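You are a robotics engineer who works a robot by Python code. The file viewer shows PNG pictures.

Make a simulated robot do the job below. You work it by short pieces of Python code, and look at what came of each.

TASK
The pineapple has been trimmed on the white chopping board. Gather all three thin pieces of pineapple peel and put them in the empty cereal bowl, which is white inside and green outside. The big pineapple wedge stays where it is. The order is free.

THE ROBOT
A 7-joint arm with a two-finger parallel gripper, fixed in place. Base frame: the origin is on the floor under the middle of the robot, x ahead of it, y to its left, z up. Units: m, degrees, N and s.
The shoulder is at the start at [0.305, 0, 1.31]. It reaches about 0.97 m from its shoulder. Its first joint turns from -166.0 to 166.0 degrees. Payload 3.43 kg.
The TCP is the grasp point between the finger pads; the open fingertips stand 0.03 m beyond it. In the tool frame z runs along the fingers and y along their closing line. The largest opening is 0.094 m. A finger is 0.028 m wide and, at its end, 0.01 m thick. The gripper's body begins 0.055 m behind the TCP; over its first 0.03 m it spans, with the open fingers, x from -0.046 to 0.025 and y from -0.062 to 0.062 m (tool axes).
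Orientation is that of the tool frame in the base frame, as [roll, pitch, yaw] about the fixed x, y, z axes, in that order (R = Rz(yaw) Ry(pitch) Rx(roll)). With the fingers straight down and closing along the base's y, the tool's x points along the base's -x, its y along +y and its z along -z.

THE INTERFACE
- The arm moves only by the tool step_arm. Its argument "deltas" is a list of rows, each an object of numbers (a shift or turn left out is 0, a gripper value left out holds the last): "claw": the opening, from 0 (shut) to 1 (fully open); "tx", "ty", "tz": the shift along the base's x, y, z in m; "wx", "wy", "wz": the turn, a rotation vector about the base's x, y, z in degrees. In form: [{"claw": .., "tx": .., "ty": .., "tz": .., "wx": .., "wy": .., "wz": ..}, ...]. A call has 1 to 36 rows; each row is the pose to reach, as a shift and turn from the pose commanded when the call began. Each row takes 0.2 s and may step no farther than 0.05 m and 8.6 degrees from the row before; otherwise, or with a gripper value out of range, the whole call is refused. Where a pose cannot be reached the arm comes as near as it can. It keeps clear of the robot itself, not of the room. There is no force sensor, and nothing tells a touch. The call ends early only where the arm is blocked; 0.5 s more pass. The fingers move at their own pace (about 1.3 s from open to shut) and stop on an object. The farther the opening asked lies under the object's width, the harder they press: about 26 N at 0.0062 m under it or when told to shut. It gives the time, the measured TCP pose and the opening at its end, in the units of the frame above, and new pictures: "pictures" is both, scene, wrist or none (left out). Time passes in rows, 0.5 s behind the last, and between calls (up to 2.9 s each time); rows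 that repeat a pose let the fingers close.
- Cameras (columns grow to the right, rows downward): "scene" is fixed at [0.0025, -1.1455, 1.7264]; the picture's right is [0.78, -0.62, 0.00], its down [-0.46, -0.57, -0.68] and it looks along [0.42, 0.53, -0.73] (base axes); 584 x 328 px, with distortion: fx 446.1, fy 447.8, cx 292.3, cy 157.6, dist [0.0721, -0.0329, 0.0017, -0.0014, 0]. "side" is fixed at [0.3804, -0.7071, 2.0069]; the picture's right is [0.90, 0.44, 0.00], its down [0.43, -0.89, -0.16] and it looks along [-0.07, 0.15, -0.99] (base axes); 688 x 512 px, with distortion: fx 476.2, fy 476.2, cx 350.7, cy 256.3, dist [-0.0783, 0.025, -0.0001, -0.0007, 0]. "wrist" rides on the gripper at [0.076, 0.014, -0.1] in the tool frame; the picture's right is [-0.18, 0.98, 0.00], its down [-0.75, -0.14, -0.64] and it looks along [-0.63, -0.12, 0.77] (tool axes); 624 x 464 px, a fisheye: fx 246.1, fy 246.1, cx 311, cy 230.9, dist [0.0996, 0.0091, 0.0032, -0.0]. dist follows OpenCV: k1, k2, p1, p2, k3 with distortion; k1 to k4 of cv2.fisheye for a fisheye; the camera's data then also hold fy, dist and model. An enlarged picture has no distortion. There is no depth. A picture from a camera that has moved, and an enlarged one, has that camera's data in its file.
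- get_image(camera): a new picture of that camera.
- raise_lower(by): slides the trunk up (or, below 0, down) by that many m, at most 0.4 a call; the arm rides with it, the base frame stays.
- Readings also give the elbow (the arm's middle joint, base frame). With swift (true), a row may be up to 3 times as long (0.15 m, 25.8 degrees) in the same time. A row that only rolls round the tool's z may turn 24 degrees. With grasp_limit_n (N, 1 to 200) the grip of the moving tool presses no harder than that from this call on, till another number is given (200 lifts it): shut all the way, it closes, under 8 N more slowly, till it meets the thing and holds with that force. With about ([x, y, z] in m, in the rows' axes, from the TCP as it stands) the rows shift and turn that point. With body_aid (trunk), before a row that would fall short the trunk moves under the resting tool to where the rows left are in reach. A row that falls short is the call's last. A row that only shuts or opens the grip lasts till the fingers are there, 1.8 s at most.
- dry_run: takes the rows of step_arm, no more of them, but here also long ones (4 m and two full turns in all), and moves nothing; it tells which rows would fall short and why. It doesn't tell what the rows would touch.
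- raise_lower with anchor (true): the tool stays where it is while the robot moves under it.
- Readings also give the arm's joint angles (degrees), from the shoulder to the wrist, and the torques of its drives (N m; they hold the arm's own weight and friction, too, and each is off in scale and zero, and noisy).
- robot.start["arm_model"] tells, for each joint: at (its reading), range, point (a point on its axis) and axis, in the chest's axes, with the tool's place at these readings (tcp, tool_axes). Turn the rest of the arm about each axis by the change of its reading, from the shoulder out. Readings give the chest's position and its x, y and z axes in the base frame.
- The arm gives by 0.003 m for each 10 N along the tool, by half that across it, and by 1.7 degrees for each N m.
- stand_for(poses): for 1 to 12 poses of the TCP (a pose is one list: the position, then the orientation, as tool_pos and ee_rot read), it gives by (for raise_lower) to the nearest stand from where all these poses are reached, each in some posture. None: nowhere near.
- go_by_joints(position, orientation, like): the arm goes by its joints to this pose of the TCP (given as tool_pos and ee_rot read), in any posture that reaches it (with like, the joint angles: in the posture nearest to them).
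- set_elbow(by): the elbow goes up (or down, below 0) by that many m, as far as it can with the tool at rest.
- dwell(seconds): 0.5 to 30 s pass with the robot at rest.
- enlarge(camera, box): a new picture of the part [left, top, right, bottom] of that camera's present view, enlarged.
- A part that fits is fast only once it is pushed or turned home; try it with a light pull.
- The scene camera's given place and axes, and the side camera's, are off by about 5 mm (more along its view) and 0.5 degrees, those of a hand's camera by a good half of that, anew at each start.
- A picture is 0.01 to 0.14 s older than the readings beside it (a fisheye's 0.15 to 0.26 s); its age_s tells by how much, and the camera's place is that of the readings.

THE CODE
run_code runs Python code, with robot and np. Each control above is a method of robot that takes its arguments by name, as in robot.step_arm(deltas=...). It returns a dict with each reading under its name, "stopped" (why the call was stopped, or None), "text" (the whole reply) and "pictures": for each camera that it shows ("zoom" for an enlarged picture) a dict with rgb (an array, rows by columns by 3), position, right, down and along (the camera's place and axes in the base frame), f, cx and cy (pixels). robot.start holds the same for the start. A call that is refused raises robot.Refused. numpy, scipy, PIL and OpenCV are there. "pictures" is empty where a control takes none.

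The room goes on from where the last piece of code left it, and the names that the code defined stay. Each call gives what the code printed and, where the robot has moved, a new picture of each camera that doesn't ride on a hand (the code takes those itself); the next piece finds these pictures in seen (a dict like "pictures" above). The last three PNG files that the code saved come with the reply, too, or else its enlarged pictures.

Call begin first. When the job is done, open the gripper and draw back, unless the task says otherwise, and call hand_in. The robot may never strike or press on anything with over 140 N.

Request:
begin()

```text
The code runs in /workdir/runs/start0.
time_s: 0.0
tool_pos: [-0.0167, -0.426, 1.293]
ee_rot: [180.0, -0.1, -180.0]
finger_gap: 0.0939
joint angles: [81.7, 100.9, 73.0, 96.3, 76.8, 105.3, -1.4]
joint torques: [-0.36, 24.36, -9.49, -0.22, -0.04, 0.25, -0.08]
elbow: [0.3236, -0.3965, 1.3966]
trunk travel left (down, up): [-0.425, 0.065]
chest position: [0.3068, -0.0008, 1.3095]
chest axes: [[1.0, 0.0002, -0.0009], [-0.0002, 1.0, 0.0009], [0.0009, -0.0009, 1.0]]
at 0 s; pictures: scene, side
```

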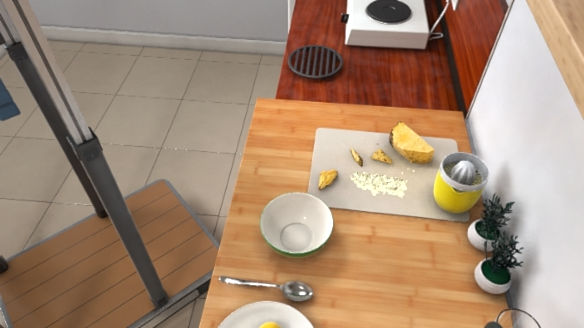

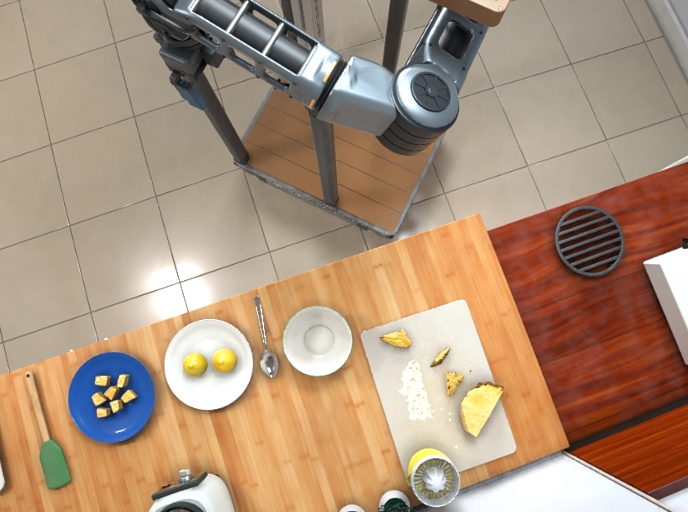

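```python
import json
print(robot.start.keys())
print(robot.start["arm_model"])
for k,v in robot.start["pictures"].items():
    print(k,{a:b for a,b in v.items() if a!='rgb'})
from PIL import Image
z1=robot.enlarge(camera="side",box=[350,290,530,470])
z2=robot.enlarge(camera="scene",box=[300,110,450,210])
print(z1['text']); print(z2['text'])
for z in (z1,z2):
    print({a:b for a,b in z['pictures']['zoom'].items() if a!='rgb'}, z['pictures']['zoom']['rgb'].shape)
```

```text
dict_keys(['stopped', 'text', 'time_s', 'tool_pos', 'ee_rot', 'finger_gap', 'joint angles', 'joint torques', 'elbow', 'trunk travel left (down, up)', 'chest position', 'chest axes', 'pictures', 'arm_model'])
{'at': [81.68, 100.9, 73.05, 96.28, 76.81, 105.27, -1.36], 'range': [[-164.0, 164.0], [-84.0, 124.0], [-147.0, 147.0], [2.0, 147.0], [-164.0, 164.0], [-115.0, 115.0], [-172.0, 172.0]], 'point': [[-0.0012, 0.0013, 0.1011], [-0.0011, 0.0012, 0.0011], [0.016, -0.1162, 0.0241], [0.0188, -0.3934, 0.0888], [-0.09, -0.4288, 0.1275], [-0.3243, -0.4232, 0.1914], [-0.3243, -0.4232, 0.1214]], 'axis': [[0.0009, -0.0009, -1.0], [-0.9895, -0.1447, -0.0007], [0.1419, -0.9715, 0.1901], [-0.2616, -0.222, -0.9393], [-0.9645, 0.0232, 0.2631], [-0.024, -0.9997, 0.0001], [0.0002, -0.0001, -1.0]], 'slides': [False, False, False, False, False, False, False], 'tcp': [-0.3243, -0.4232, -0.0136], 'tool_axes': [[-1.0, 0.0003, -0.0002], [0.0003, 1.0, -0.0001], [0.0002, -0.0001, -1.0]]}
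scene {'position': array([ 0.0025, -1.1455,  1.7264]), 'right': array([ 0.7825, -0.6227,  0.    ]), 'down': array([-0.4572, -0.5745, -0.6789]), 'along': array([ 0.4228,  0.5312, -0.7342]), 'f': 446.1, 'cx': 292.3, 'cy': 157.6, 'fy': 447.8, 'dist': array([ 0.0721, -0.0329,  0.0017, -0.0014,  0.    ]), 'model': 'radial', 'age_s': 0.117}
wrist {'position': array([-0.0926, -0.4111,  1.3933]), 'right': array([0.1831, 0.9831, 0.0016]), 'down': array([ 0.7541, -0.1416,  0.6413]), 'along': array([ 0.6307, -0.1162, -0.7672]), 'f': 246.1, 'cx': 311.0, 'cy': 230.9, 'fy': 246.1, 'dist': array([ 0.0996,  0.0091,  0.0032, -0.    ]), 'model': 'fisheye', 'age_s': 0.177}
side {'position': array([ 0.3804, -0.7071,  2.0069]), 'right': array([0.8993, 0.4373, 0.    ]), 'down': array([ 0.4315, -0.8873, -0.163 ]), 'along': array([-0.0713,  0.1466, -0.9866]), 'f': 476.2, 'cx': 350.7, 'cy': 256.3, 'fy': 476.2, 'dist': array([-0.0783,  0.025 , -0.0001, -0.0007,  0.    ]), 'model': 'radial', 'age_s': 0.132}
2.75 times; it has an f, cx and cy of its own
3.29 times; it has an f, cx and cy of its own
{'position': array([ 0.3804, -0.7071,  2.0069]), 'right': array([0.8993, 0.4373, 0.    ]), 'down': array([ 0.4315, -0.8873, -0.163 ]), 'along': array([-0.0713,  0.1466, -0.9866]), 'f': 1307.2, 'cx': 92.0, 'cy': -92.6, 'age_s': 0.132} (510, 688, 3)
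{'position': array([ 0.0025, -1.1455,  1.7264]), 'right': array([ 0.7825, -0.6227,  0.    ]), 'down': array([-0.4572, -0.5745, -0.6789]), 'along': array([ 0.4228,  0.5312, -0.7342]), 'f': 1466.3, 'cx': 21.9, 'cy': 155.8, 'age_s': 0.117} (327, 584, 3)
at 0 s; pictures: 002_zoom.png, 003_zoom.png
```

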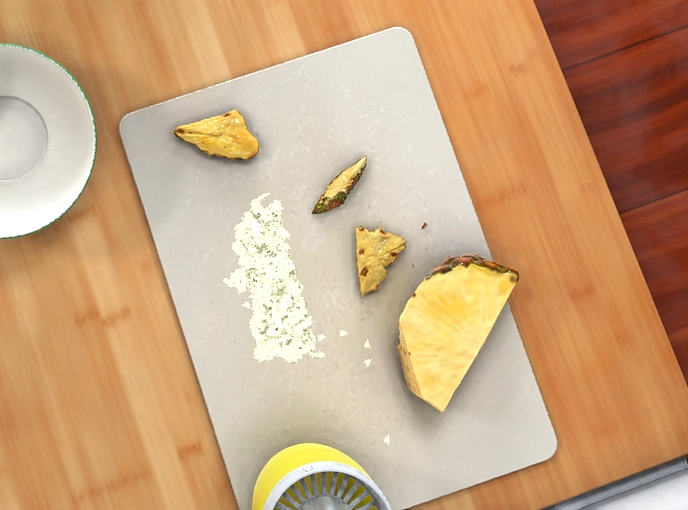

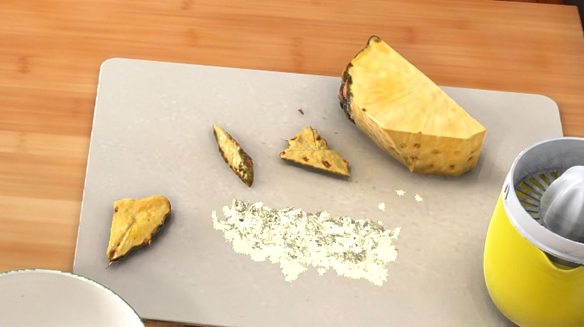

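```python
import cv2
from scipy.spatial.transform import Rotation as Rot
np.set_printoptions(precision=4,suppress=True)
def ray(c,uv):
    uv=np.array(uv,float)
    K=np.array([[c['f'],0,c['cx']],[0,c.get('fy',c['f']),c['cy']],[0,0,1]])
    if c.get('model')=='fisheye':
        p=cv2.fisheye.undistortPoints(uv.reshape(1,1,2),K,np.array(c['dist'],float)).ravel()
    elif c.get('model')=='radial':
        p=cv2.undistortPoints(uv.reshape(1,1,2),K,np.array(c['dist'],float)).ravel()
    else:
        p=np.array([(uv[0]-c['cx'])/c['f'],(uv[1]-c['cy'])/c['f']])
    d=p[0]*np.array(c['right'])+p[1]*np.array(c['down'])+np.array(c['along'])
    return np.array(c['position']),d/np.linalg.norm(d)
def proj(c,P):
    P=np.atleast_2d(np.array(P,float))-np.array(c['position'])
    Q=np.stack([P@np.array(c['right']),P@np.array(c['down']),P@np.array(c['along'])],1)
    K=np.array([[c['f'],0,c['cx']],[0,c.get('fy',c['f']),c['cy']],[0,0,1]])
    if c.get('model')=='fisheye':
        return cv2.fisheye.projectPoints(Q.reshape(-1,1,3),np.zeros(3),np.zeros(3),K,np.array(c['dist'],float))[0].reshape(-1,2)
    d=np.array(c['dist'],float) if c.get('model')=='radial' else np.zeros(5)
    return cv2.projectPoints(Q.reshape(-1,1,3),np.zeros(3),np.zeros(3),K,d)[0].reshape(-1,2)
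def tri(*obs):
    A=np.zeros((3,3));b=np.zeros(3);rs=[]
    for c,uv in obs:
        o,d=ray(c,uv);M=np.eye(3)-np.outer(d,d);A+=M;b+=M@o;rs.append((o,M))
    P=np.linalg.solve(A,b)
    return P,np.array([np.linalg.norm(M@(P-o)) for o,M in rs])
def onz(c,uv,z):
    o,d=ray(c,uv);return o+d*(z-o[2])/d[2]
S=z1['pictures']['zoom'];C=z2['pictures']['zoom']
for n,a,b in [('A tip',(171,132),(106,268)),('B tip near',(312,213),(250,186)),('B tip far',(366,157),(214,125)),('C tip',(363,295),(349,176)),('crumb',(424,225),(301,111)),('w1',(343,333),(381,206)),('w2',(367,344),(400,192)),('w3',(368,363),(418,198)),('board c',(405,29),(106,60)),('board c2',(555,455),(556,100)),('wedge',(441,411),(486,129))]:
    print(n,*tri((S,a),(C,b)))
z3=robot.enlarge(camera="side",box=[270,295,370,385])
z4=robot.enlarge(camera="scene",box=[240,180,360,270])
```

```text
A tip [ 0.4419 -0.6858  0.9269] [0.0008 0.0008]
B tip near [ 0.5716 -0.6946  0.9293] [0.0013 0.0013]
B tip far [ 0.5921 -0.6351  0.9317] [0.0011 0.0011]
C tip [ 0.6334 -0.7344  0.932 ] [0.0007 0.0007]
crumb [ 0.6565 -0.6637  0.9286] [0.0012 0.0012]
w1 [ 0.6312 -0.7679  0.9305] [0.0006 0.0006]
w2 [ 0.6518 -0.7673  0.9306] [0.0007 0.0007]
w3 [ 0.6579 -0.7797  0.9308] [0.0001 0.0001]
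board c [ 0.5801 -0.5254  0.9246] [0.0009 0.0009]
board c2 [ 0.8172 -0.7789  0.9305] [0.0001 0.0001]
wedge [ 0.7112 -0.785   0.9722] [0.0007 0.0007]
at 0 s; pictures: 004_zoom.png, 005_zoom.png
```

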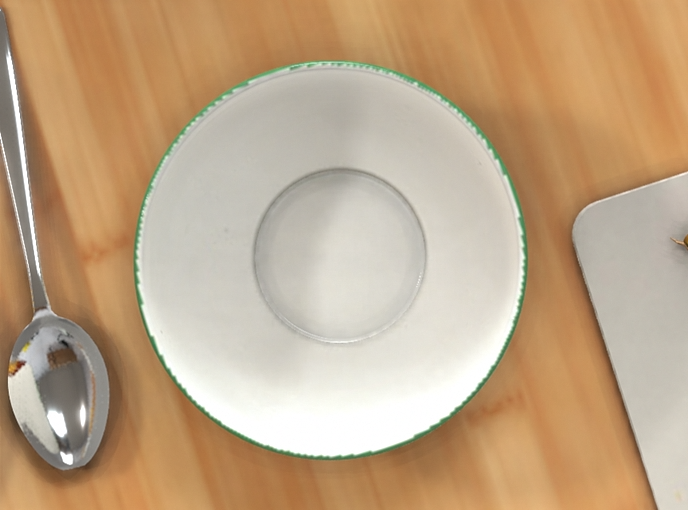

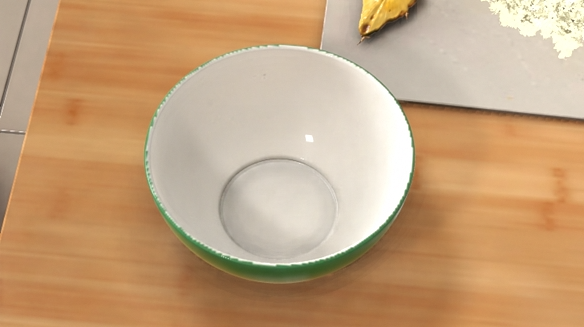

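```python
from scipy.optimize import least_squares
S3=z3['pictures']['zoom'];C4=z4['pictures']['zoom']
def fitcirc(obs,x0):
    def res(p):
        r=[]
        for c,pts in obs:
            for uv in pts:
                P=onz(c,uv,p[2]); r.append(np.hypot(P[0]-p[0],P[1]-p[1])-p[3])
        return r
    s=least_squares(res,x0);return s.x,np.abs(s.fun).max()
print('rim',fitcirc([(S3,[(135,260),(330,62),(527,255),(330,459),(192,120),(470,398)]),(C4,[(145,155),(280,45),(414,155),(280,266)])],[0.3,-0.75,0.99,0.07]))
print('bottom',fitcirc([(S3,[(254,256),(340,168),(426,256),(340,343)]),(C4,[(219,207),(280,158),(339,207),(280,257)])],[0.3,-0.75,0.93,0.03]))
zA=robot.enlarge(camera="side",box=[370,315,480,400])
zB=robot.enlarge(camera="scene",box=[310,135,410,195])
print(onz(S,(215,137),0.935),onz(S,(340,185),0.935),onz(S,(378,257),0.935),onz(S,(450,330),0.97))
sd=robot.start['pictures']['side'];sc=robot.start['pictures']['scene']
print('juicer',tri((sd,(436,483)),(sc,(464,165))))
```

```text
rim (array([ 0.324 , -0.7505,  0.9918,  0.0729]), np.float64(0.0033979769210722433))
bottom (array([ 0.3246, -0.7505,  0.9354,  0.0338]), np.float64(0.0028298954472253945))
[ 0.4745 -0.6734  0.935 ] [ 0.5808 -0.6639  0.935 ] [ 0.631  -0.7019  0.935 ] [ 0.6942 -0.7275  0.97  ]
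juicer (array([ 0.6507, -0.889 ,  1.0515]), array([0.0016, 0.0016]))
at 0 s; pictures: 006_zoom.png, 007_zoom.png
```

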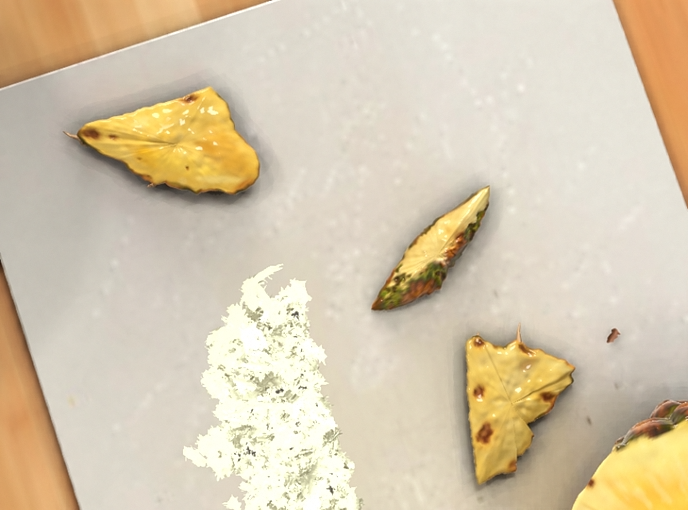

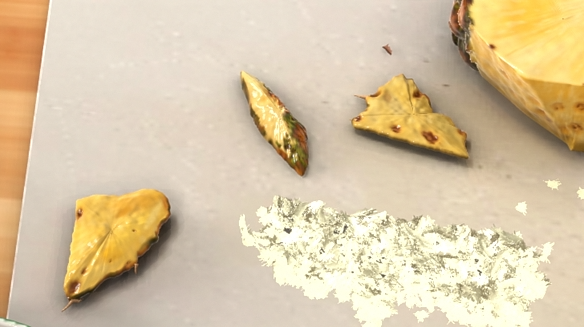

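```python
SA=zA['pictures']['zoom'];CB=zB['pictures']['zoom']
for n,a,b in [('A tip',(80,134),(70,298)),('A corner',(211,88),(77,200)),('A spot',(190,98),(79,212)),('A spike',(151,185),(137,272)),('A ctr',(176,144),(110,232)),
  ('B1',(373,309),(303,176)),('B2',(489,186),(242,71)),('C1',(470,338),(353,122)),('C2',(480,484),(468,157)),('C3',(574,368),(402,75)),('Cs1',(478,392),(395,128)),('Cs2',(485,433),(430,137)),('Cs3',(548,397),(416,94)),('crumb',(613,335),(387,49))]:
    print(n,*tri((SA,a),(CB,b)))
print('A',[onz(SA,p,0.937)[:2] for p in [(80,134),(211,88),(235,130),(259,160),(250,187),(225,194),(151,183),(125,163)]])
print('B',[onz(SA,p,0.935)[:2] for p in [(373,309),(405,255),(440,218),(489,186),(475,235),(440,287)]])
print('C',[onz(SA,p,0.935)[:2] for p in [(470,338),(520,342),(574,368),(550,410),(532,438),(512,472),(480,484),(468,400)]])
print('W',[onz(S,p,0.95)[:2] for p in [(400,320),(416,290),(440,265),(470,255),(518,275),(441,411),(410,390),(398,350)]])
def cur():
    return last['tool_pos'],last['ee_rot']
last=robot.start
def Rm(e): return Rot.from_euler('xyz',e,degrees=True)
def yawR(yaw): # tool down; yaw=0 is the start orientation
    return Rot.from_euler('z',yaw,degrees=True)*Rm([180,0,180])
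def rows_to(P,R,claw=None,step=0.04,astep=7,p0=None,R0=None):
    p0=np.array(last['tool_pos']) if p0 is None else p0; R0=Rm(last['ee_rot']) if R0 is None else R0
    d=np.array(P)-p0; w=(R*R0.inv()).as_rotvec(degrees=True)
    n=int(max(1,np.ceil(np.linalg.norm(d)/step),np.ceil(np.linalg.norm(w)/astep)))
    rows=[]
    for i in range(1,n+1):
        s=i/n
        r=dict(tx=d[0]*s,ty=d[1]*s,tz=d[2]*s,wx=w[0]*s,wy=w[1]*s,wz=w[2]*s)
        r={k:float(v) for k,v in r.items()}
        if claw is not None:r['claw']=claw
        rows.append(r)
    return rows
for yaw in (0,15,-60,-109,71):
    print(yaw,robot.dry_run(deltas=rows_to([0.47,-0.67,1.10],yawR(yaw)))['text'])
Image.fromarray(robot.start['pictures']['wrist']['rgb']).save('w.png')
```

```text
A tip [ 0.4452 -0.6848  0.9316] [0.002 0.002]
A corner [ 0.4821 -0.6472  0.9333] [0.0016 0.0016]
A spot [ 0.4765 -0.6544  0.936 ] [0.0018 0.0018]
A spike [ 0.4777 -0.6903  0.929 ] [0.0021 0.0021]
A ctr [ 0.4786 -0.6722  0.9376] [0.0015 0.0015]
B1 [ 0.5721 -0.6948  0.9275] [0.0013 0.0013]
B2 [ 0.5922 -0.6343  0.9315] [0.0015 0.0015]
C1 [ 0.6082 -0.6886  0.9327] [0.0013 0.0013]
C2 [ 0.6328 -0.735   0.9329] [0.0009 0.0009]
C3 [ 0.6478 -0.6813  0.9311] [0.0009 0.0009]
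Cs1 [ 0.6178 -0.705   0.9361] [0.0008 0.0008]
Cs2 [ 0.6266 -0.7175  0.935 ] [0.0011 0.0011]
Cs3 [ 0.6424 -0.695   0.9335] [0.0006 0.0006]
crumb [ 0.6568 -0.6637  0.9281] [0.0009 0.0009]
A [array([ 0.4434, -0.6836]), array([ 0.4806, -0.6464]), array([ 0.4954, -0.6567]), array([ 0.5082, -0.6628]), array([ 0.5093, -0.6734]), array([ 0.5019, -0.6799]), array([ 0.4752, -0.6884]), array([ 0.4632, -0.6859])]
B [array([ 0.5698, -0.694 ]), array([ 0.5724, -0.6707]), array([ 0.5787, -0.6525]), array([ 0.5905, -0.6336]), array([ 0.5931, -0.6524]), array([ 0.5891, -0.6756])]
C [array([ 0.6068, -0.6877]), array([ 0.6242, -0.6809]), array([ 0.6461, -0.6807]), array([ 0.6442, -0.6986]), array([ 0.6423, -0.7108]), array([ 0.6405, -0.7252]), array([ 0.6316, -0.7343]), array([ 0.6153, -0.7086])]
W [array([ 0.6622, -0.7381]), array([ 0.6644, -0.7119]), array([ 0.6737, -0.6863]), array([ 0.6918, -0.669 ]), array([ 0.7316, -0.6666]), array([ 0.7178, -0.7861]), array([ 0.6901, -0.7824]), array([ 0.6699, -0.7593])]
0 every row is in reach
15 every row is in reach
-60 every row is in reach
-109 would fall short: row 16 (row 16: joint 7 at its end (1 is at the shoulder); short by 0.02 m and 4.0 degrees; another posture of the arm reaches the last pose; with body_aid the robot looks for a place from which the rows are in reach)
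71 every row is in reach
at 0 s; pictures: scene, side, w.png
```

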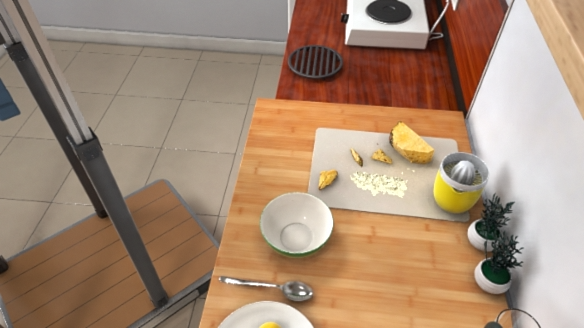

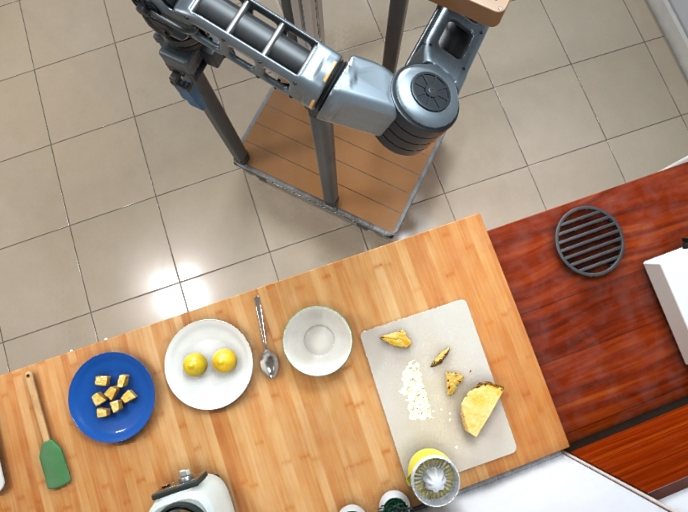

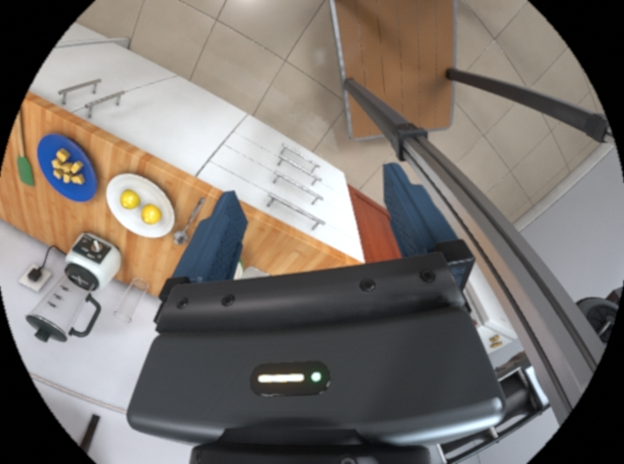

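```python
cmdP=np.array(last['tool_pos']);cmdR=yawR(0)
def go(P,R=None,claw=None,step=0.04,astep=7,hold=0,pictures=None,**kw):
    global last,cmdP,cmdR
    R=cmdR if R is None else R
    rows=rows_to(P,R,claw,step,astep,cmdP,cmdR)
    rows+= [dict(rows[-1]) for _ in range(hold)]
    if pictures: kw['pictures']=pictures
    last=robot.step_arm(deltas=rows,**kw)
    cmdP=np.array(P,float);cmdR=R
    print('pos',last['tool_pos'],'rot',last['ee_rot'],'gap',last['finger_gap'],'stopped',last['stopped'],'err',np.array(last['tool_pos'])-cmdP)
    print('   q',last['joint angles'],'tau',last['joint torques'],'elbow',last['elbow'])
    if last['stopped']: print(last['text'])
    return last
def wrist(name='w.png',scale=2):
    p=robot.get_image(camera='wrist')['pictures']['wrist']
    im=Image.fromarray(p['rgb']);im.resize((im.width*scale,im.height*scale),Image.LANCZOS).save(name)
    return p
go([0.2,-0.62,1.25],yawR(5))
go([0.48,-0.67,1.12],yawR(15))
W1=wrist()
```

```text
pos [0.2001, -0.6213, 1.2528] rot [179.8, -0.2, -175.2] gap 0.0939 stopped None err [ 0.0001 -0.0013  0.0028]
   q [63.0, 100.7, 82.1, 76.8, 81.0, 100.0, 33.7] tau [-0.13, 27.25, -9.03, 0.42, -0.11, 0.31, 0.0] elbow [0.4499, -0.3687, 1.3926]
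pos [0.4805, -0.6686, 1.1242] rot [179.7, -0.4, -165.2] gap 0.0939 stopped None err [0.0005 0.0014 0.0042]
   q [46.1, 91.6, 89.2, 62.4, 88.6, 91.6, 56.6] tau [-0.59, 30.22, -8.84, 2.02, -0.1, 0.28, -0.04] elbow [0.5545, -0.3171, 1.321]
at 5 s; pictures: scene, side, w.png
```

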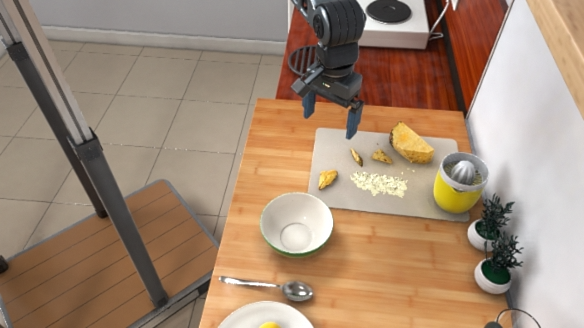

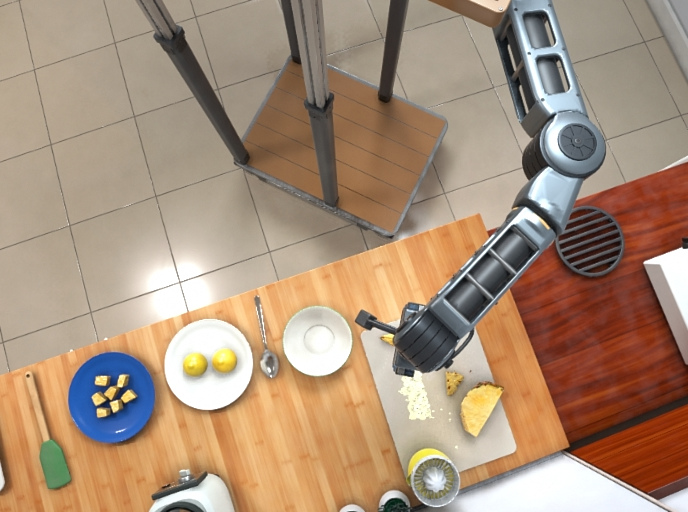

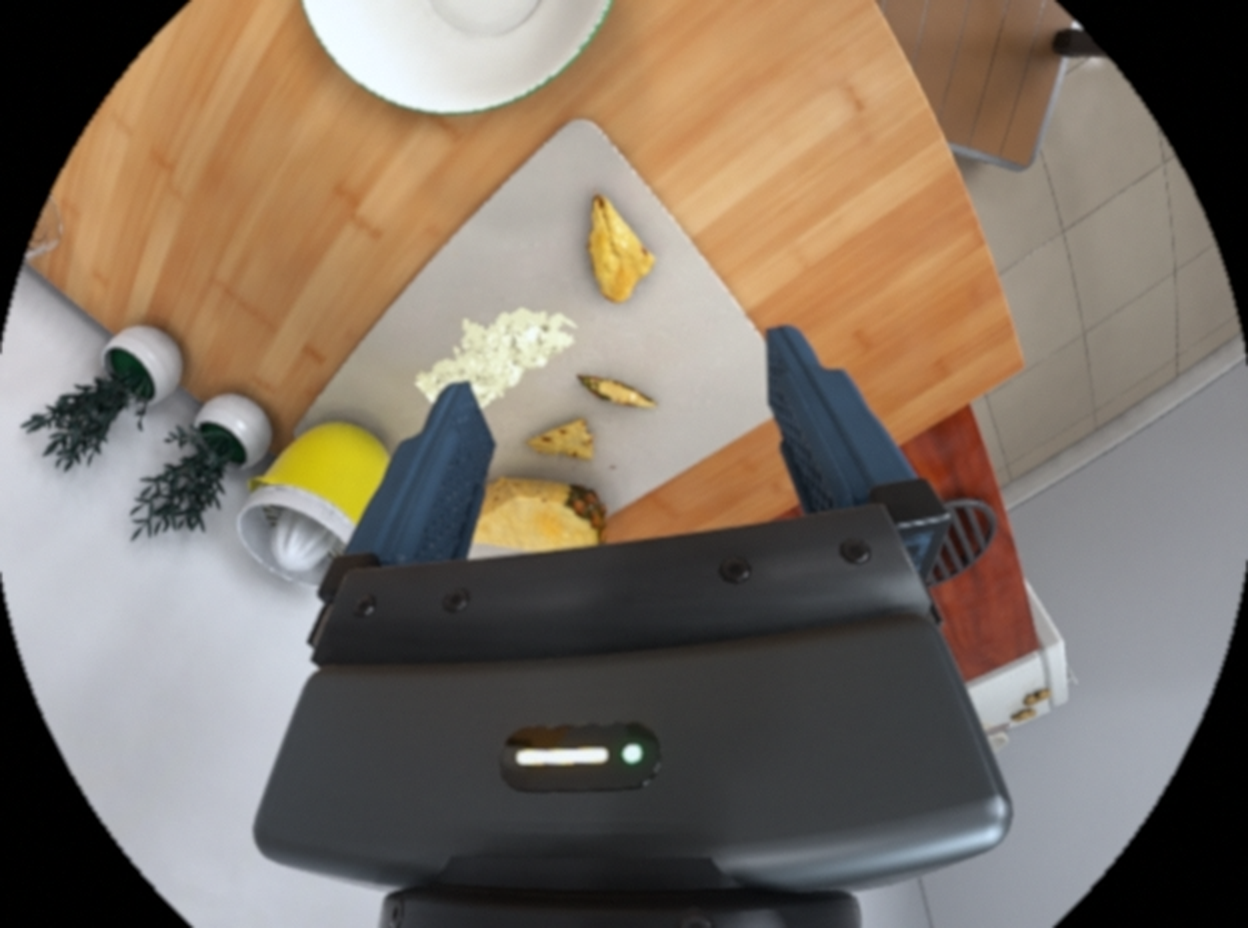

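```python
def zoom(cam,box,name=None):
    p=robot.enlarge(camera=cam,box=box)['pictures']['zoom']
    if name: Image.fromarray(p['rgb']).save(name)
    return p
Z1=zoom('wrist',[200,80,400,250],'a.png')
print({a:b for a,b in Z1.items() if a!='rgb'})
Zs=zoom('scene',[280,70,400,150],'b.png')
pose1=(last['tool_pos'],last['ee_rot'])
go([0.56,-0.60,1.07],yawR(15),hold=2)
Z2=zoom('wrist',[150,30,370,220],'c.png')
print({a:b for a,b in Z2.items() if a!='rgb'})
```

```text
{'position': array([ 0.4028, -0.6742,  1.2239]), 'right': array([-0.072 ,  0.9974,  0.0056]), 'down': array([0.7679, 0.0518, 0.6385]), 'along': array([ 0.6365,  0.0503, -0.7695]), 'f': 670.1, 'cx': 349.2, 'cy': 522.0, 'age_s': 0.195}
pos [0.5582, -0.5981, 1.0709] rot [179.7, -0.2, -165.2] gap 0.0939 stopped None err [-0.0018  0.0019  0.0009]
   q [31.8, 86.8, 90.8, 75.5, 92.8, 88.6, 57.9] tau [-0.27, 28.28, -9.93, 1.33, -0.08, 0.3, -0.03] elbow [0.6231, -0.2449, 1.2884]
{'position': array([ 0.4814, -0.6035,  1.1689]), 'right': array([-0.0731,  0.9974,  0.0048]), 'down': array([0.7677, 0.0532, 0.6386]), 'along': array([ 0.6366,  0.0504, -0.7695]), 'f': 535.6, 'cx': 469.4, 'cy': 616.8, 'age_s': 0.17}
at 6 s; pictures: scene, side, a.png, b.png, c.png
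```

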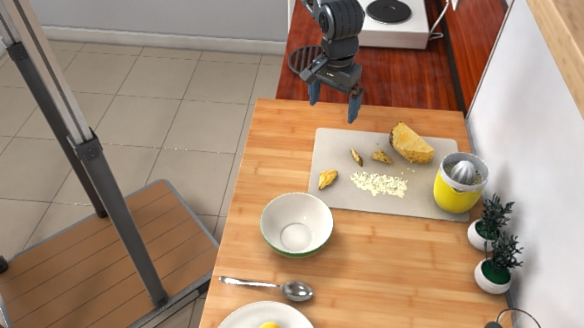

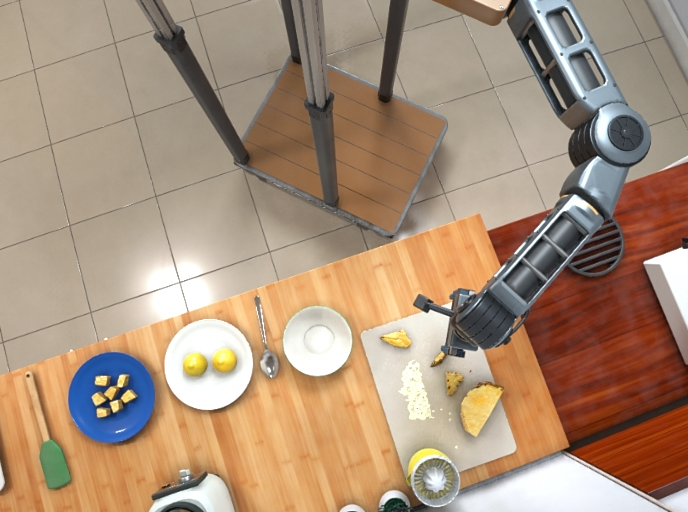

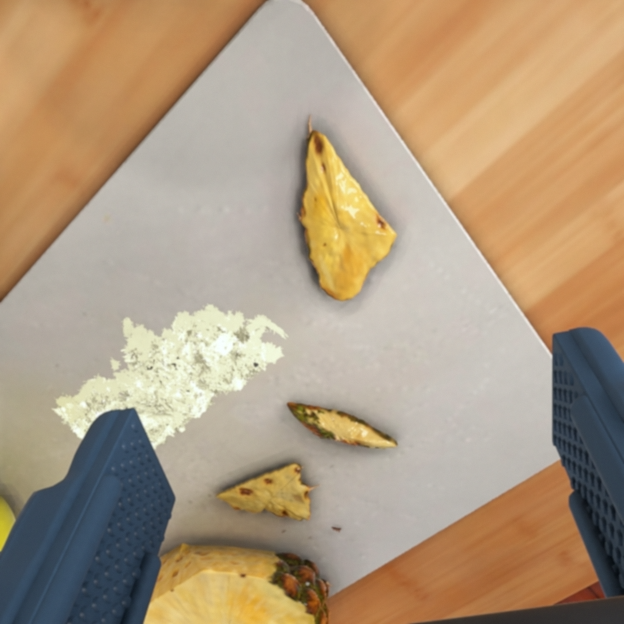

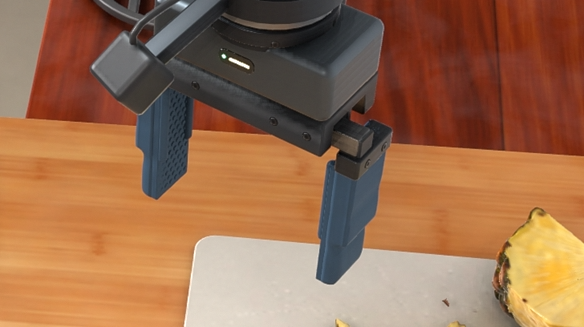

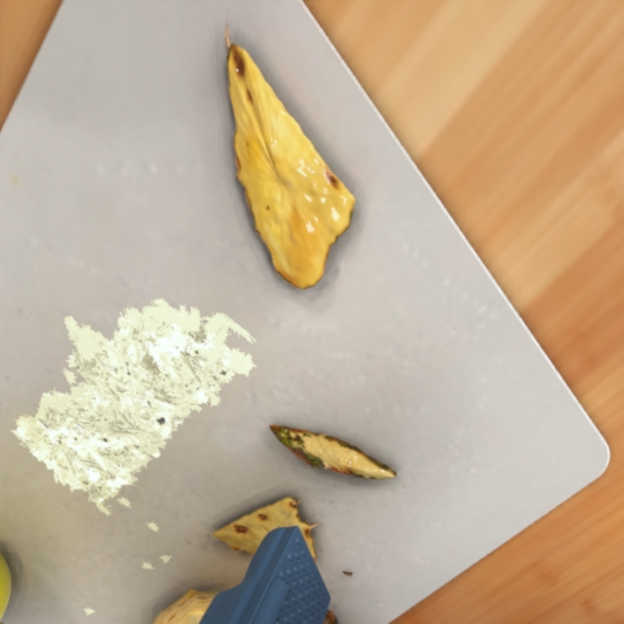

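```python
feat={'A spike':((309,115),(226,25),(64,132),(62,310)),
'A spot1':((318,144),(239,63),(91,133),(73,288)),
'A spot2':((381,223),(333,180),(190,98),(79,212)),
'A dot':((325,244),(268,208),(187,167),None),
'B1':((287,404),(271,427),(373,309),(303,176)),
'B2':((397,444),(396,474),(489,186),(242,71)),
'C2':((217,495),(214,535),(480,484),(468,157)),
'Cs1':((269,481),(263,517),(478,392),(395,128)),
'Cs2':((246,491),(241,529),(485,433),(430,137)),
'crumb':((337,528),(347,573),(613,335),(387,49)),
'boardspot':((107,219),(13,180),(72,402),None),
'garlic tip':((287,336),(255,342),(283,266),(242,214))}
for n,(a,b,c,d) in feat.items():
    P,e=tri((Z1,a),(Z2,b))
    obs=[(Z1,a),(Z2,b),(SA,c)]+([(CB,d)] if d else [])
    print(n,P,e,'| all',*tri(*obs))
# finger tips in the wrist view and the scene view
p=np.array(pose1[0]);R=Rm(pose1[1])
for sy in (-1,1):
    for sx in (-1,1):
        P=p+R.apply([sx*0.014,sy*0.047,0.03]);print(sx,sy,P,proj(Z1,P),proj(Zs,P))
```

```text
A spike [ 0.4501 -0.6852  0.9083] [0.0003 0.0003] | all [ 0.4462 -0.6836  0.9186] [0.0029 0.0051 0.0078 0.0019]
A spot1 [ 0.4592 -0.6809  0.914 ] [0.0003 0.0003] | all [ 0.4552 -0.6797  0.9231] [0.0029 0.0049 0.0075 0.0015]
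A spot2 [ 0.4874 -0.6522  0.9159] [0.0004 0.0004] | all [ 0.4824 -0.6517  0.9279] [0.0025 0.0049 0.0066 0.0009]
A dot [ 0.4971 -0.6762  0.919 ] [0.0002 0.0002] | all [ 0.4927 -0.6758  0.9246] [0.0028 0.0041 0.0066]
B1 [ 0.5845 -0.6924  0.9074] [0.0005 0.0005] | all [ 0.5768 -0.6913  0.9201] [0.001  0.0042 0.0049 0.0014]
B2 [ 0.6026 -0.6313  0.9121] [0.0006 0.0006] | all [ 0.5943 -0.6322  0.927 ] [0.0014 0.003  0.0024 0.0021]
C2 [ 0.6466 -0.7326  0.9103] [0.0003 0.0003] | all [ 0.6384 -0.7308  0.9218] [0.0004 0.004  0.0052 0.0031]
Cs1 [ 0.6302 -0.7016  0.9156] [0.0004 0.0004] | all [ 0.6225 -0.7009  0.9268] [0.0002 0.0038 0.0047 0.0026]
Cs2 [ 0.6388 -0.7149  0.915 ] [0.0003 0.0003] | all [ 0.6313 -0.7137  0.9256] [0.0002 0.0036 0.0045 0.0028]
crumb [ 0.6672 -0.6608  0.9103] [0.0002 0.0002] | all [ 0.6595 -0.6609  0.9213] [0.0011 0.0026 0.0024 0.0028]
boardspot [ 0.4963 -0.7732  0.9087] [0.0003 0.0003] | all [ 0.4926 -0.774   0.9084] [0.0039 0.0035 0.0073]
garlic tip [ 0.5462 -0.693   0.9077] [0.0002 0.0002] | all [ 0.5398 -0.6917  0.921 ] [0.0008 0.0045 0.0054 0.0015]
-1 -1 [ 0.5058 -0.7104  1.0939] [[168.3208 498.2141]] [[344.6866 255.8345]]
1 -1 [ 0.4787 -0.7175  1.0941] [[122.5716 398.8326]] [[314.5788 287.6841]]
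-1 1 [ 0.4818 -0.6195  1.0943] [[560.519  437.6283]] [[188.5397 179.2754]]
1 1 [ 0.4547 -0.6266  1.0945] [[562.5594 322.1194]] [[157.0718 208.5669]]
at 6 s; pictures: none, as the robot has not moved
```

```python
def zoomP(cam,P,half,name=None):
    c=robot.get_image(camera=cam)['pictures'][cam]
    u,v=proj(c,P)[0];H,W=c['rgb'].shape[:2]
    hx,hy=(half,half) if np.isscalar(half) else half
    u=min(max(u,hx),W-hx);v=min(max(v,hy),H-hy)
    return zoom(cam,[int(u-hx),int(v-hy),int(u+hx),int(v+hy)],name)
pose2=(last['tool_pos'],last['ee_rot'])
go([0.56,-0.66,1.07],yawR(75),hold=3)
pose3=(last['tool_pos'],last['ee_rot'])
Z3=zoomP('wrist',[0.56,-0.69,0.915],110,'a.png')
go([0.58,-0.70,1.07],yawR(-55),hold=3)
pose4=(last['tool_pos'],last['ee_rot'])
Z4=zoomP('wrist',[0.56,-0.69,0.915],110,'b.png')
go([0.50,-0.68,1.03],yawR(15),hold=3)
pose5=(last['tool_pos'],last['ee_rot'])
Z5=zoomP('wrist',[0.54,-0.69,0.915],110,'c.png')
```

```text
pos [0.5583, -0.6577, 1.0731] rot [-180.0, 0.1, -105.2] gap 0.0939 stopped None err [-0.0017  0.0023  0.0031]
   q [42.2, 87.1, 90.1, 57.3, 92.5, 88.4, 5.7] tau [-0.92, 30.11, -8.82, 1.84, -0.11, 0.24, -0.12] elbow [0.576, -0.2999, 1.2921]
pos [0.5799, -0.6996, 1.0729] rot [179.8, -0.3, 125.1] gap 0.0939 stopped None err [-0.0001  0.0004  0.0029]
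   q [53.3, 87.7, 91.2, 32.9, 90.3, 87.7, 148.7] tau [-0.71, 32.81, -5.1, 2.1, -0.08, 0.31, -0.12] elbow [0.5132, -0.3454, 1.2976]
pos [0.4982, -0.6799, 1.0319] rot [179.9, -0.2, -165.2] gap 0.0939 stopped None err [-0.0018  0.0001  0.0019]
   q [47.6, 84.8, 91.9, 56.2, 93.2, 85.4, 61.0] tau [-0.5, 30.32, -7.93, 1.66, -0.16, 0.3, 0.0] elbow [0.5483, -0.3198, 1.2697]
at 17 s; pictures: scene, side, a.png, b.png, c.png
```

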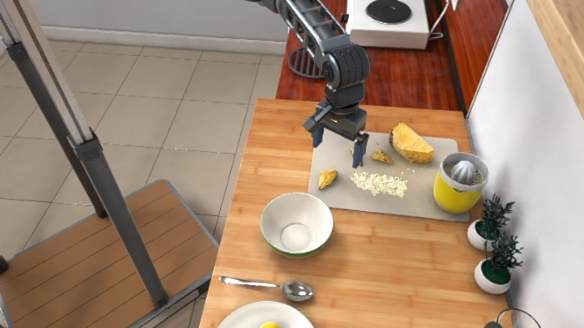

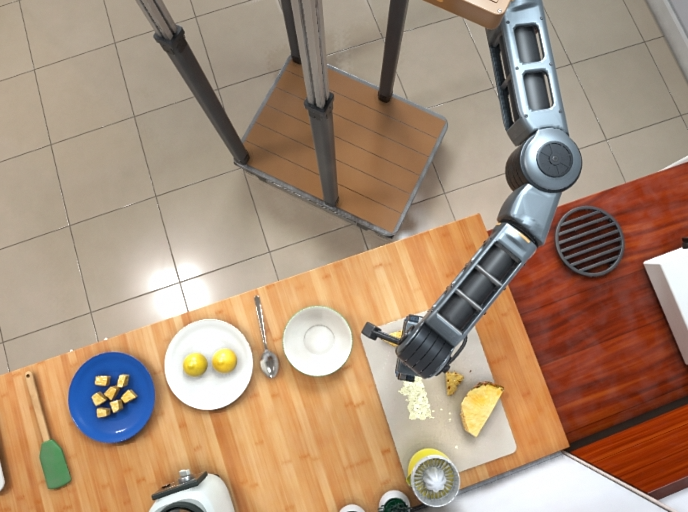

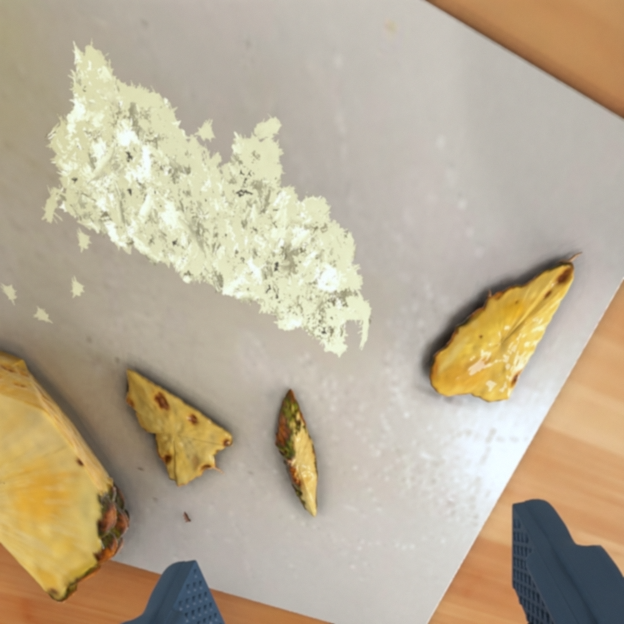

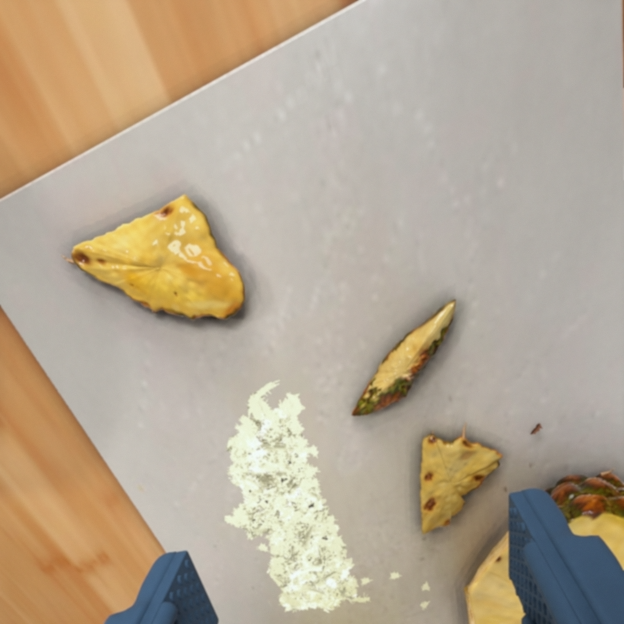

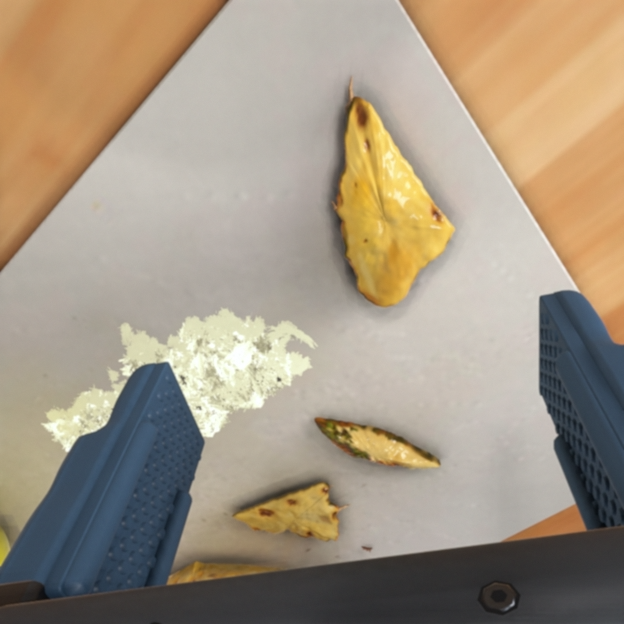

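```python
views=[Z1,Z2,Z3,Z4,Z5];poses=[pose1,pose2,pose3,pose4,pose5]
F={'A spike':[(309,115),(226,25),(582,252),(66,259),(351,77)],
'A spot1':[(318,144),(239,63),(565,275),(80,257),(361,113)],
'A spot2':[(381,223),(333,180),(514,380),(165,212),(436,214)],
'A dot':[(325,244),(268,208),(500,318),(175,293),(366,240)],
'B1':[(287,404),(271,427),(290,389),(352,414),(315,419)],
'B2':[(397,444),(396,474),(314,517),(455,299),(440,464)],
'C2':[(217,495),(214,535),(129,370),(424,533),(233,516)],
'Cs1':[(269,481),(263,517),(193,419),(428,476),(292,502)],
'Cs2':[(246,491),(241,529),(161,401),(429,504),(266,512)],
'crumb':[(337,528),(347,573),(186,517),(536,429),(367,548)],
'boardspot':[(107,219),(13,180),(390,26),None,(97,205)],
'garlic tip':[(287,336),(255,342),(362,349),(279,381),(318,346)]}
names=list(F)
def corr(c,pose,x,dp=np.zeros(6)):
    R=Rm(pose[1]);c=dict(c)
    dR=Rot.from_rotvec(dp[3:])*R*Rot.from_rotvec(x[3:6])*R.inv()
    c['position']=np.array(c['position'])+R.apply(x[:3])+dp[:3]
    for k in('right','down','along'):c[k]=dR.apply(np.array(c[k]))
    return c
P0=np.array([tri(*[(v,u) for v,u in zip(views,F[n]) if u])[0] for n in names])
def res(x):
    r=list(x[:3]/0.003)+list(x[3:6]/0.005)
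    D=x[6:36].reshape(5,6);r+=list((D/np.array([.0005]*3+[.0015]*3)).ravel())
    P=x[36:].reshape(-1,3)
    for i in range(5):
        c=corr(views[i],poses[i],x[:6],D[i]);uv=proj(c,P)
        for j,n in enumerate(names):
            if F[n][i]: r+=list((uv[j]-F[n][i])/1.0)
    return np.array(r)
s=least_squares(res,np.r_[np.zeros(36),P0.ravel()],x_scale=0.001)
X=s.x[:6];print(X[:3],np.degrees(X[3:]),'rms',np.sqrt((s.fun[36:]**2).mean()))
print(s.x[6:36].reshape(5,6))
cov=np.linalg.inv(s.jac.T@s.jac);sd_=np.sqrt(np.diag(cov))
for j,n in enumerate(names):print(n,P0[j],s.x[36:].reshape(-1,3)[j],sd_[36:].reshape(-1,3)[j])
V=[corr(views[i],poses[i],X,s.x[6:36].reshape(5,6)[i]) for i in range(5)]
p=np.array(pose5[0]);R=Rm(pose5[1])
for sy in (-1,1):
    for sx in (-1,1):
        P=p+R.apply([sx*0.014,sy*0.047,0.03]);print(sx,sy,proj(V[4],P),proj(Z5,P))
```

```text
[0.0072 0.     0.    ] [-0.5185  0.0334  0.1416] rms 2.1068492288363094
[[-0.0003 -0.0002  0.0002 -0.0007 -0.0002 -0.0007]
 [-0.0002 -0.0004  0.0007 -0.0005 -0.0016  0.0011]
 [ 0.      0.0001 -0.0008 -0.001   0.0021 -0.0014]
 [ 0.0001  0.0001  0.0001  0.0005 -0.     -0.    ]
 [ 0.0004  0.0004 -0.0001  0.0005 -0.0004  0.0009]]
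A spike [ 0.4498 -0.6844  0.9209] [ 0.4425 -0.6849  0.908 ] [0.0007 0.0006 0.0034]
A spot1 [ 0.4582 -0.6805  0.9266] [ 0.4513 -0.6807  0.9141] [0.0006 0.0006 0.0034]
A spot2 [ 0.4854 -0.6532  0.9277] [ 0.4798 -0.6522  0.9155] [0.0006 0.0005 0.0034]
A dot [ 0.4925 -0.6764  0.9336] [ 0.4877 -0.6769  0.9207] [0.0005 0.0005 0.0034]
B1 [ 0.5773 -0.6912  0.9209] [ 0.5765 -0.6925  0.9071] [0.0006 0.0005 0.0035]
B2 [ 0.5966 -0.633   0.9228] [ 0.5969 -0.6312  0.9094] [0.0007 0.0006 0.0035]
C2 [ 0.6362 -0.7293  0.9244] [ 0.6384 -0.7328  0.9104] [0.001  0.0007 0.0036]
Cs1 [ 0.6223 -0.7005  0.927 ] [ 0.624  -0.7026  0.913 ] [0.0008 0.0006 0.0035]
Cs2 [ 0.6302 -0.7131  0.9269] [ 0.6324 -0.7159  0.9128] [0.0009 0.0007 0.0035]
crumb [ 0.659  -0.6614  0.9205] [ 0.6633 -0.6615  0.9058] [0.0011 0.0007 0.0037]
boardspot [ 0.4945 -0.7693  0.9149] [ 0.4886 -0.7738  0.9059] [0.0007 0.0008 0.0034]
garlic tip [ 0.5412 -0.6916  0.9211] [ 0.5385 -0.6927  0.9078] [0.0005 0.0005 0.0034]
-1 -1 [[199.0884 456.2714]] [[195.8087 434.856 ]]
1 -1 [[159.522  370.8125]] [[154.9581 344.4761]]
-1 1 [[541.986  403.8514]] [[548.0119 381.9712]]
1 1 [[543.4102 305.1197]] [[550.4859 277.0275]]
at 17 s; pictures: none, as the robot has not moved
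```

```python
print(np.round(s.fun[36:],1))
for v,p in zip(views,poses):
    R=Rm(p[1]);print(R.inv().apply(np.array(v['position'])-p[0]),R.inv().apply(v['along']),R.inv().apply(v['right']),v['f'],v['cx'],v['cy'])
Zf1=zoom('wrist',[205,165,275,235],'a.png')
Zf2=zoom('wrist',[360,150,430,220],'b.png')
Zs5=zoom('scene',[295,110,385,175],'c.png')
```

```text
[  0.4   0.6   0.5  -0.2   0.1   0.1  -1.4  -2.5   0.4  -0.3   0.3  -0.
   0.2   0.9  -0.7   0.1  -0.5   0.4  -0.7   0.5  -0.1  -0.2   0.7   0.9
   0.7   1.1   0.1  -0.5  -0.1   0.9  -3.9  -5.7  -0.4   0.1   0.6   1.8
  -0.6   0.5   0.    0.8   0.1   0.8   0.9   1.    1.6   0.8   0.6   0.3
  -0.2  -2.7   2.   -1.6   3.4  -2.8 -12.7  13.3   1.   -0.8   2.1  -1.3
  -0.3  -0.9   1.1  -0.6   1.2  -1.1   0.5  -0.2   1.7  -1.3   1.   -1.3
  -1.7  -1.6   2.    0.8   2.    0.1  -4.5   1.    1.2   0.5   0.4   1.1
  -0.3  -1.2   0.7  -0.1   0.9  -0.3  -0.5  -0.2   0.3  -0.5  -0.1   0.6
   1.1   1.    1.    0.6  -0.9  -2.8   0.2   0.3   0.3  -0.6   0.9  -0.2
  -0.1  -0.1  -0.1   0.2  -0.3  -0.3  -0.4   1.2  -0.9   0.2]
[ 0.0772  0.015  -0.0991] [-0.6336 -0.118   0.7645] [-0.1851  0.9827 -0.0017] 670.1 349.2 522.0
[ 0.076   0.0149 -0.0977] [-0.631  -0.1179  0.7667] [-0.1841  0.983  -0.0003] 535.6 469.4 616.8
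[ 0.0756  0.0135 -0.0993] [-0.6322 -0.1193  0.7656] [-0.1849  0.9828  0.0003] 507.4 358.3 646.4
[ 0.0763  0.0132 -0.0992] [-0.6308 -0.1208  0.7665] [-0.1839  0.983   0.0034] 515.9 352.4 638.4
[ 0.0746  0.0148 -0.099 ] [-0.6316 -0.1184  0.7661] [-0.1811  0.9835  0.0026] 594.8 358.8 463.0
at 17 s; pictures: a.png, b.png, c.png
```

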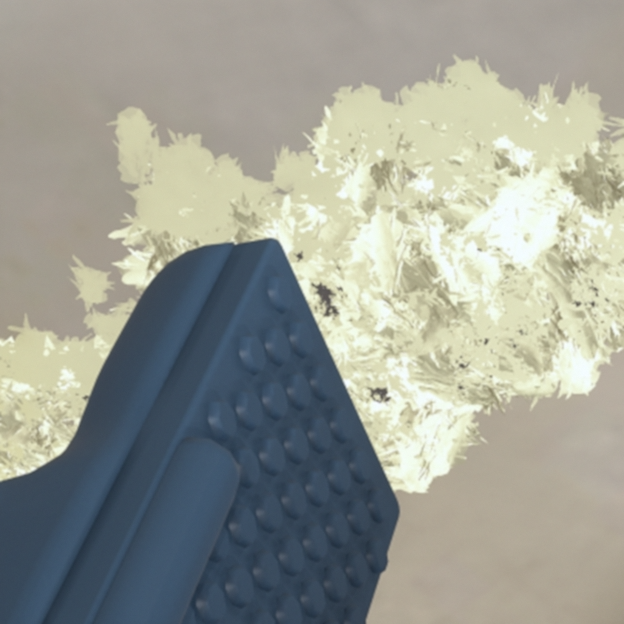

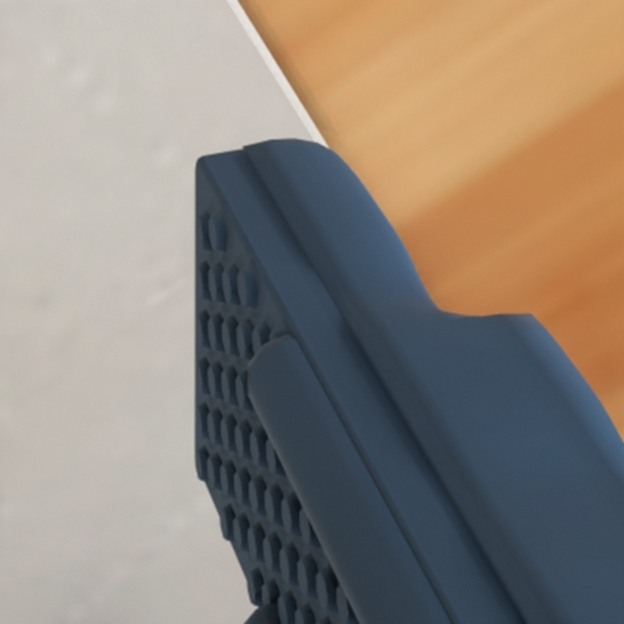

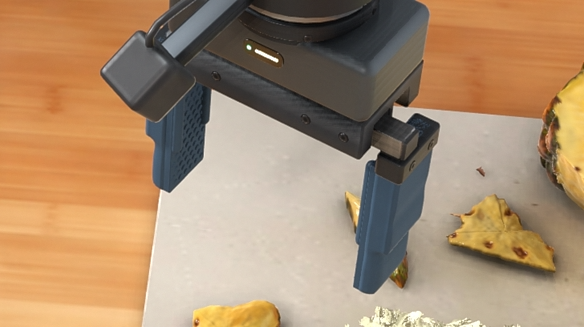

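```python
F['A dot'][2]=None
FS={n:feat[n][2] for n in names};FC={n:feat[n][3] for n in names}
def corrF(c,x):
    c=dict(c);c['position']=np.array(c['position'])+x[:3]
    for k in('right','down','along'):c[k]=Rot.from_rotvec(x[3:]).apply(np.array(c[k]))
    return c
# nominal wrist cam in the tool frame
def toolcam(z):
    c=dict(z);c['position']=np.array([0.076,0.014,-0.0992]);
    al=np.array([-0.6318,-0.1189,0.766]);al/=np.linalg.norm(al);rt=np.array([-0.184,0.983,0.0008]);rt-=al*(rt@al);rt/=np.linalg.norm(rt)
    c['along']=al;c['right']=rt;c['down']=np.cross(al,rt);return c
def res2(x,usefix=True):
    r=list(x[:3]/0.003)+list(x[3:6]/0.005)
    D=x[6:36].reshape(5,6);r+=list((D/np.array([.0007]*3+[.0015]*3)).ravel())
    xs=x[36:42];xc=x[42:48];hw=x[48];tz=x[49]
    r+=list(xs/np.array([.006]*3+[.009]*3))+list(xc/np.array([.006]*3+[.009]*3))+[(hw-0.013)/0.002,(tz-0.03)/0.001]
    P=x[50:].reshape(-1,3)
    for i in range(5):
        c=corr(views[i],poses[i],x[:6],D[i]);uv=proj(c,P)
        for j,n in enumerate(names):
            if F[n][i]: r+=list((uv[j]-F[n][i])/1.0)
    for c,FF in((corrF(SA,xs),FS),(corrF(CB,xc),FC)):
        uv=proj(c,P)
        for j,n in enumerate(names):
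            if FF[n]: r+=list((uv[j]-FF[n])/2.0)
    I=([0,0,0],[0,0,0])
    c=corr(toolcam(Zf1),I,x[:6]);r+=list(((proj(c,[[hw,-.047,tz],[-hw,-.047,tz]])-[[274,237],[400,510]])/6).ravel())
    c=corr(toolcam(Zf2),I,x[:6]);r+=list(((proj(c,[[hw,.047,tz],[-hw,.047,tz]])-[[197,157],[196,474]])/6).ravel())
    for z,pose,o in((Zs5,pose5,[(169,192),(203,158),(353,287)]),(Zs,pose1,[(156,199),(187,171),(316,277)])):
        Q=np.array(pose[0])+Rm(pose[1]).apply([[hw,.047,tz],[-hw,.047,tz],[hw,-.047,tz]])
        r+=list(((proj(corrF(z,xc),Q)-o)/3).ravel())
    return np.array(r)
s=least_squares(res2,np.r_[np.zeros(48),0.013,0.03,P0.ravel()],x_scale=0.001)
X=s.x[:6];print(X[:3],np.degrees(X[3:]),'rms',np.sqrt((s.fun**2).mean()),s.x[36:50])
print(np.round(s.fun[-20:],1))
cov=np.linalg.inv(s.jac.T@s.jac);sd_=np.sqrt(np.diag(cov))
for j,n in enumerate(names):print(n,s.x[50:].reshape(-1,3)[j],sd_[50:].reshape(-1,3)[j])
V=[corr(views[i],poses[i],X,s.x[6:36].reshape(5,6)[i]) for i in range(5)]
XS=s.x[36:42];XC=s.x[42:48]
print('rim',fitcirc([(corrF(S3,XS),[(135,260),(330,62),(527,255),(330,459),(192,120),(470,398)]),(corrF(C4,XC),[(145,155),(280,45),(414,155),(280,266)])],[0.3,-0.75,0.99,0.07]))
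print('bottom',fitcirc([(corrF(S3,XS),[(254,256),(340,168),(426,256),(340,343)]),(corrF(C4,XC),[(219,207),(280,158),(339,207),(280,257)])],[0.3,-0.75,0.93,0.03]))
```

```text
[ 0.0049  0.0022 -0.0054] [-0.0315  0.3321  0.1599] rms 0.5619266784740956 [ 0.0025 -0.0002 -0.0067  0.0006 -0.002   0.0044  0.0003 -0.0013 -0.0003
 -0.0013  0.0063 -0.002   0.0138  0.0304]
[ 0.1 -0.1 -0.   0.9 -0.5  0.7 -0.5 -0.6  0.2  0.5  0.4  0.  -0.6  0.4
  0.6 -0.3  0.5 -0.6 -0.2 -0.2]
A spike [ 0.4432 -0.6849  0.9139] [0.0005 0.0005 0.0015]
A spot1 [ 0.452  -0.6807  0.9197] [0.0005 0.0005 0.0015]
A spot2 [ 0.4806 -0.6522  0.921 ] [0.0005 0.0005 0.0015]
A dot [ 0.4901 -0.6761  0.9245] [0.0005 0.0005 0.0016]
B1 [ 0.5771 -0.6925  0.9125] [0.0006 0.0005 0.0016]
B2 [ 0.5975 -0.6312  0.9148] [0.0007 0.0005 0.0017]
C2 [ 0.6391 -0.7327  0.916 ] [0.0008 0.0006 0.0017]
Cs1 [ 0.6243 -0.7024  0.9189] [0.0008 0.0005 0.0017]
Cs2 [ 0.6327 -0.7155  0.9187] [0.0008 0.0006 0.0017]
crumb [ 0.6633 -0.6613  0.9116] [0.001  0.0006 0.0019]
boardspot [ 0.4891 -0.7736  0.913 ] [0.0006 0.0006 0.0016]
garlic tip [ 0.5391 -0.6927  0.9135] [0.0005 0.0005 0.0016]
rim (array([ 0.3274, -0.7493,  0.9778,  0.0736]), np.float64(0.0010914051287147647))
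bottom (array([ 0.3273, -0.7491,  0.9206,  0.034 ]), np.float64(0.0008857050602495142))
at 17 s; pictures: none, as the robot has not moved
```

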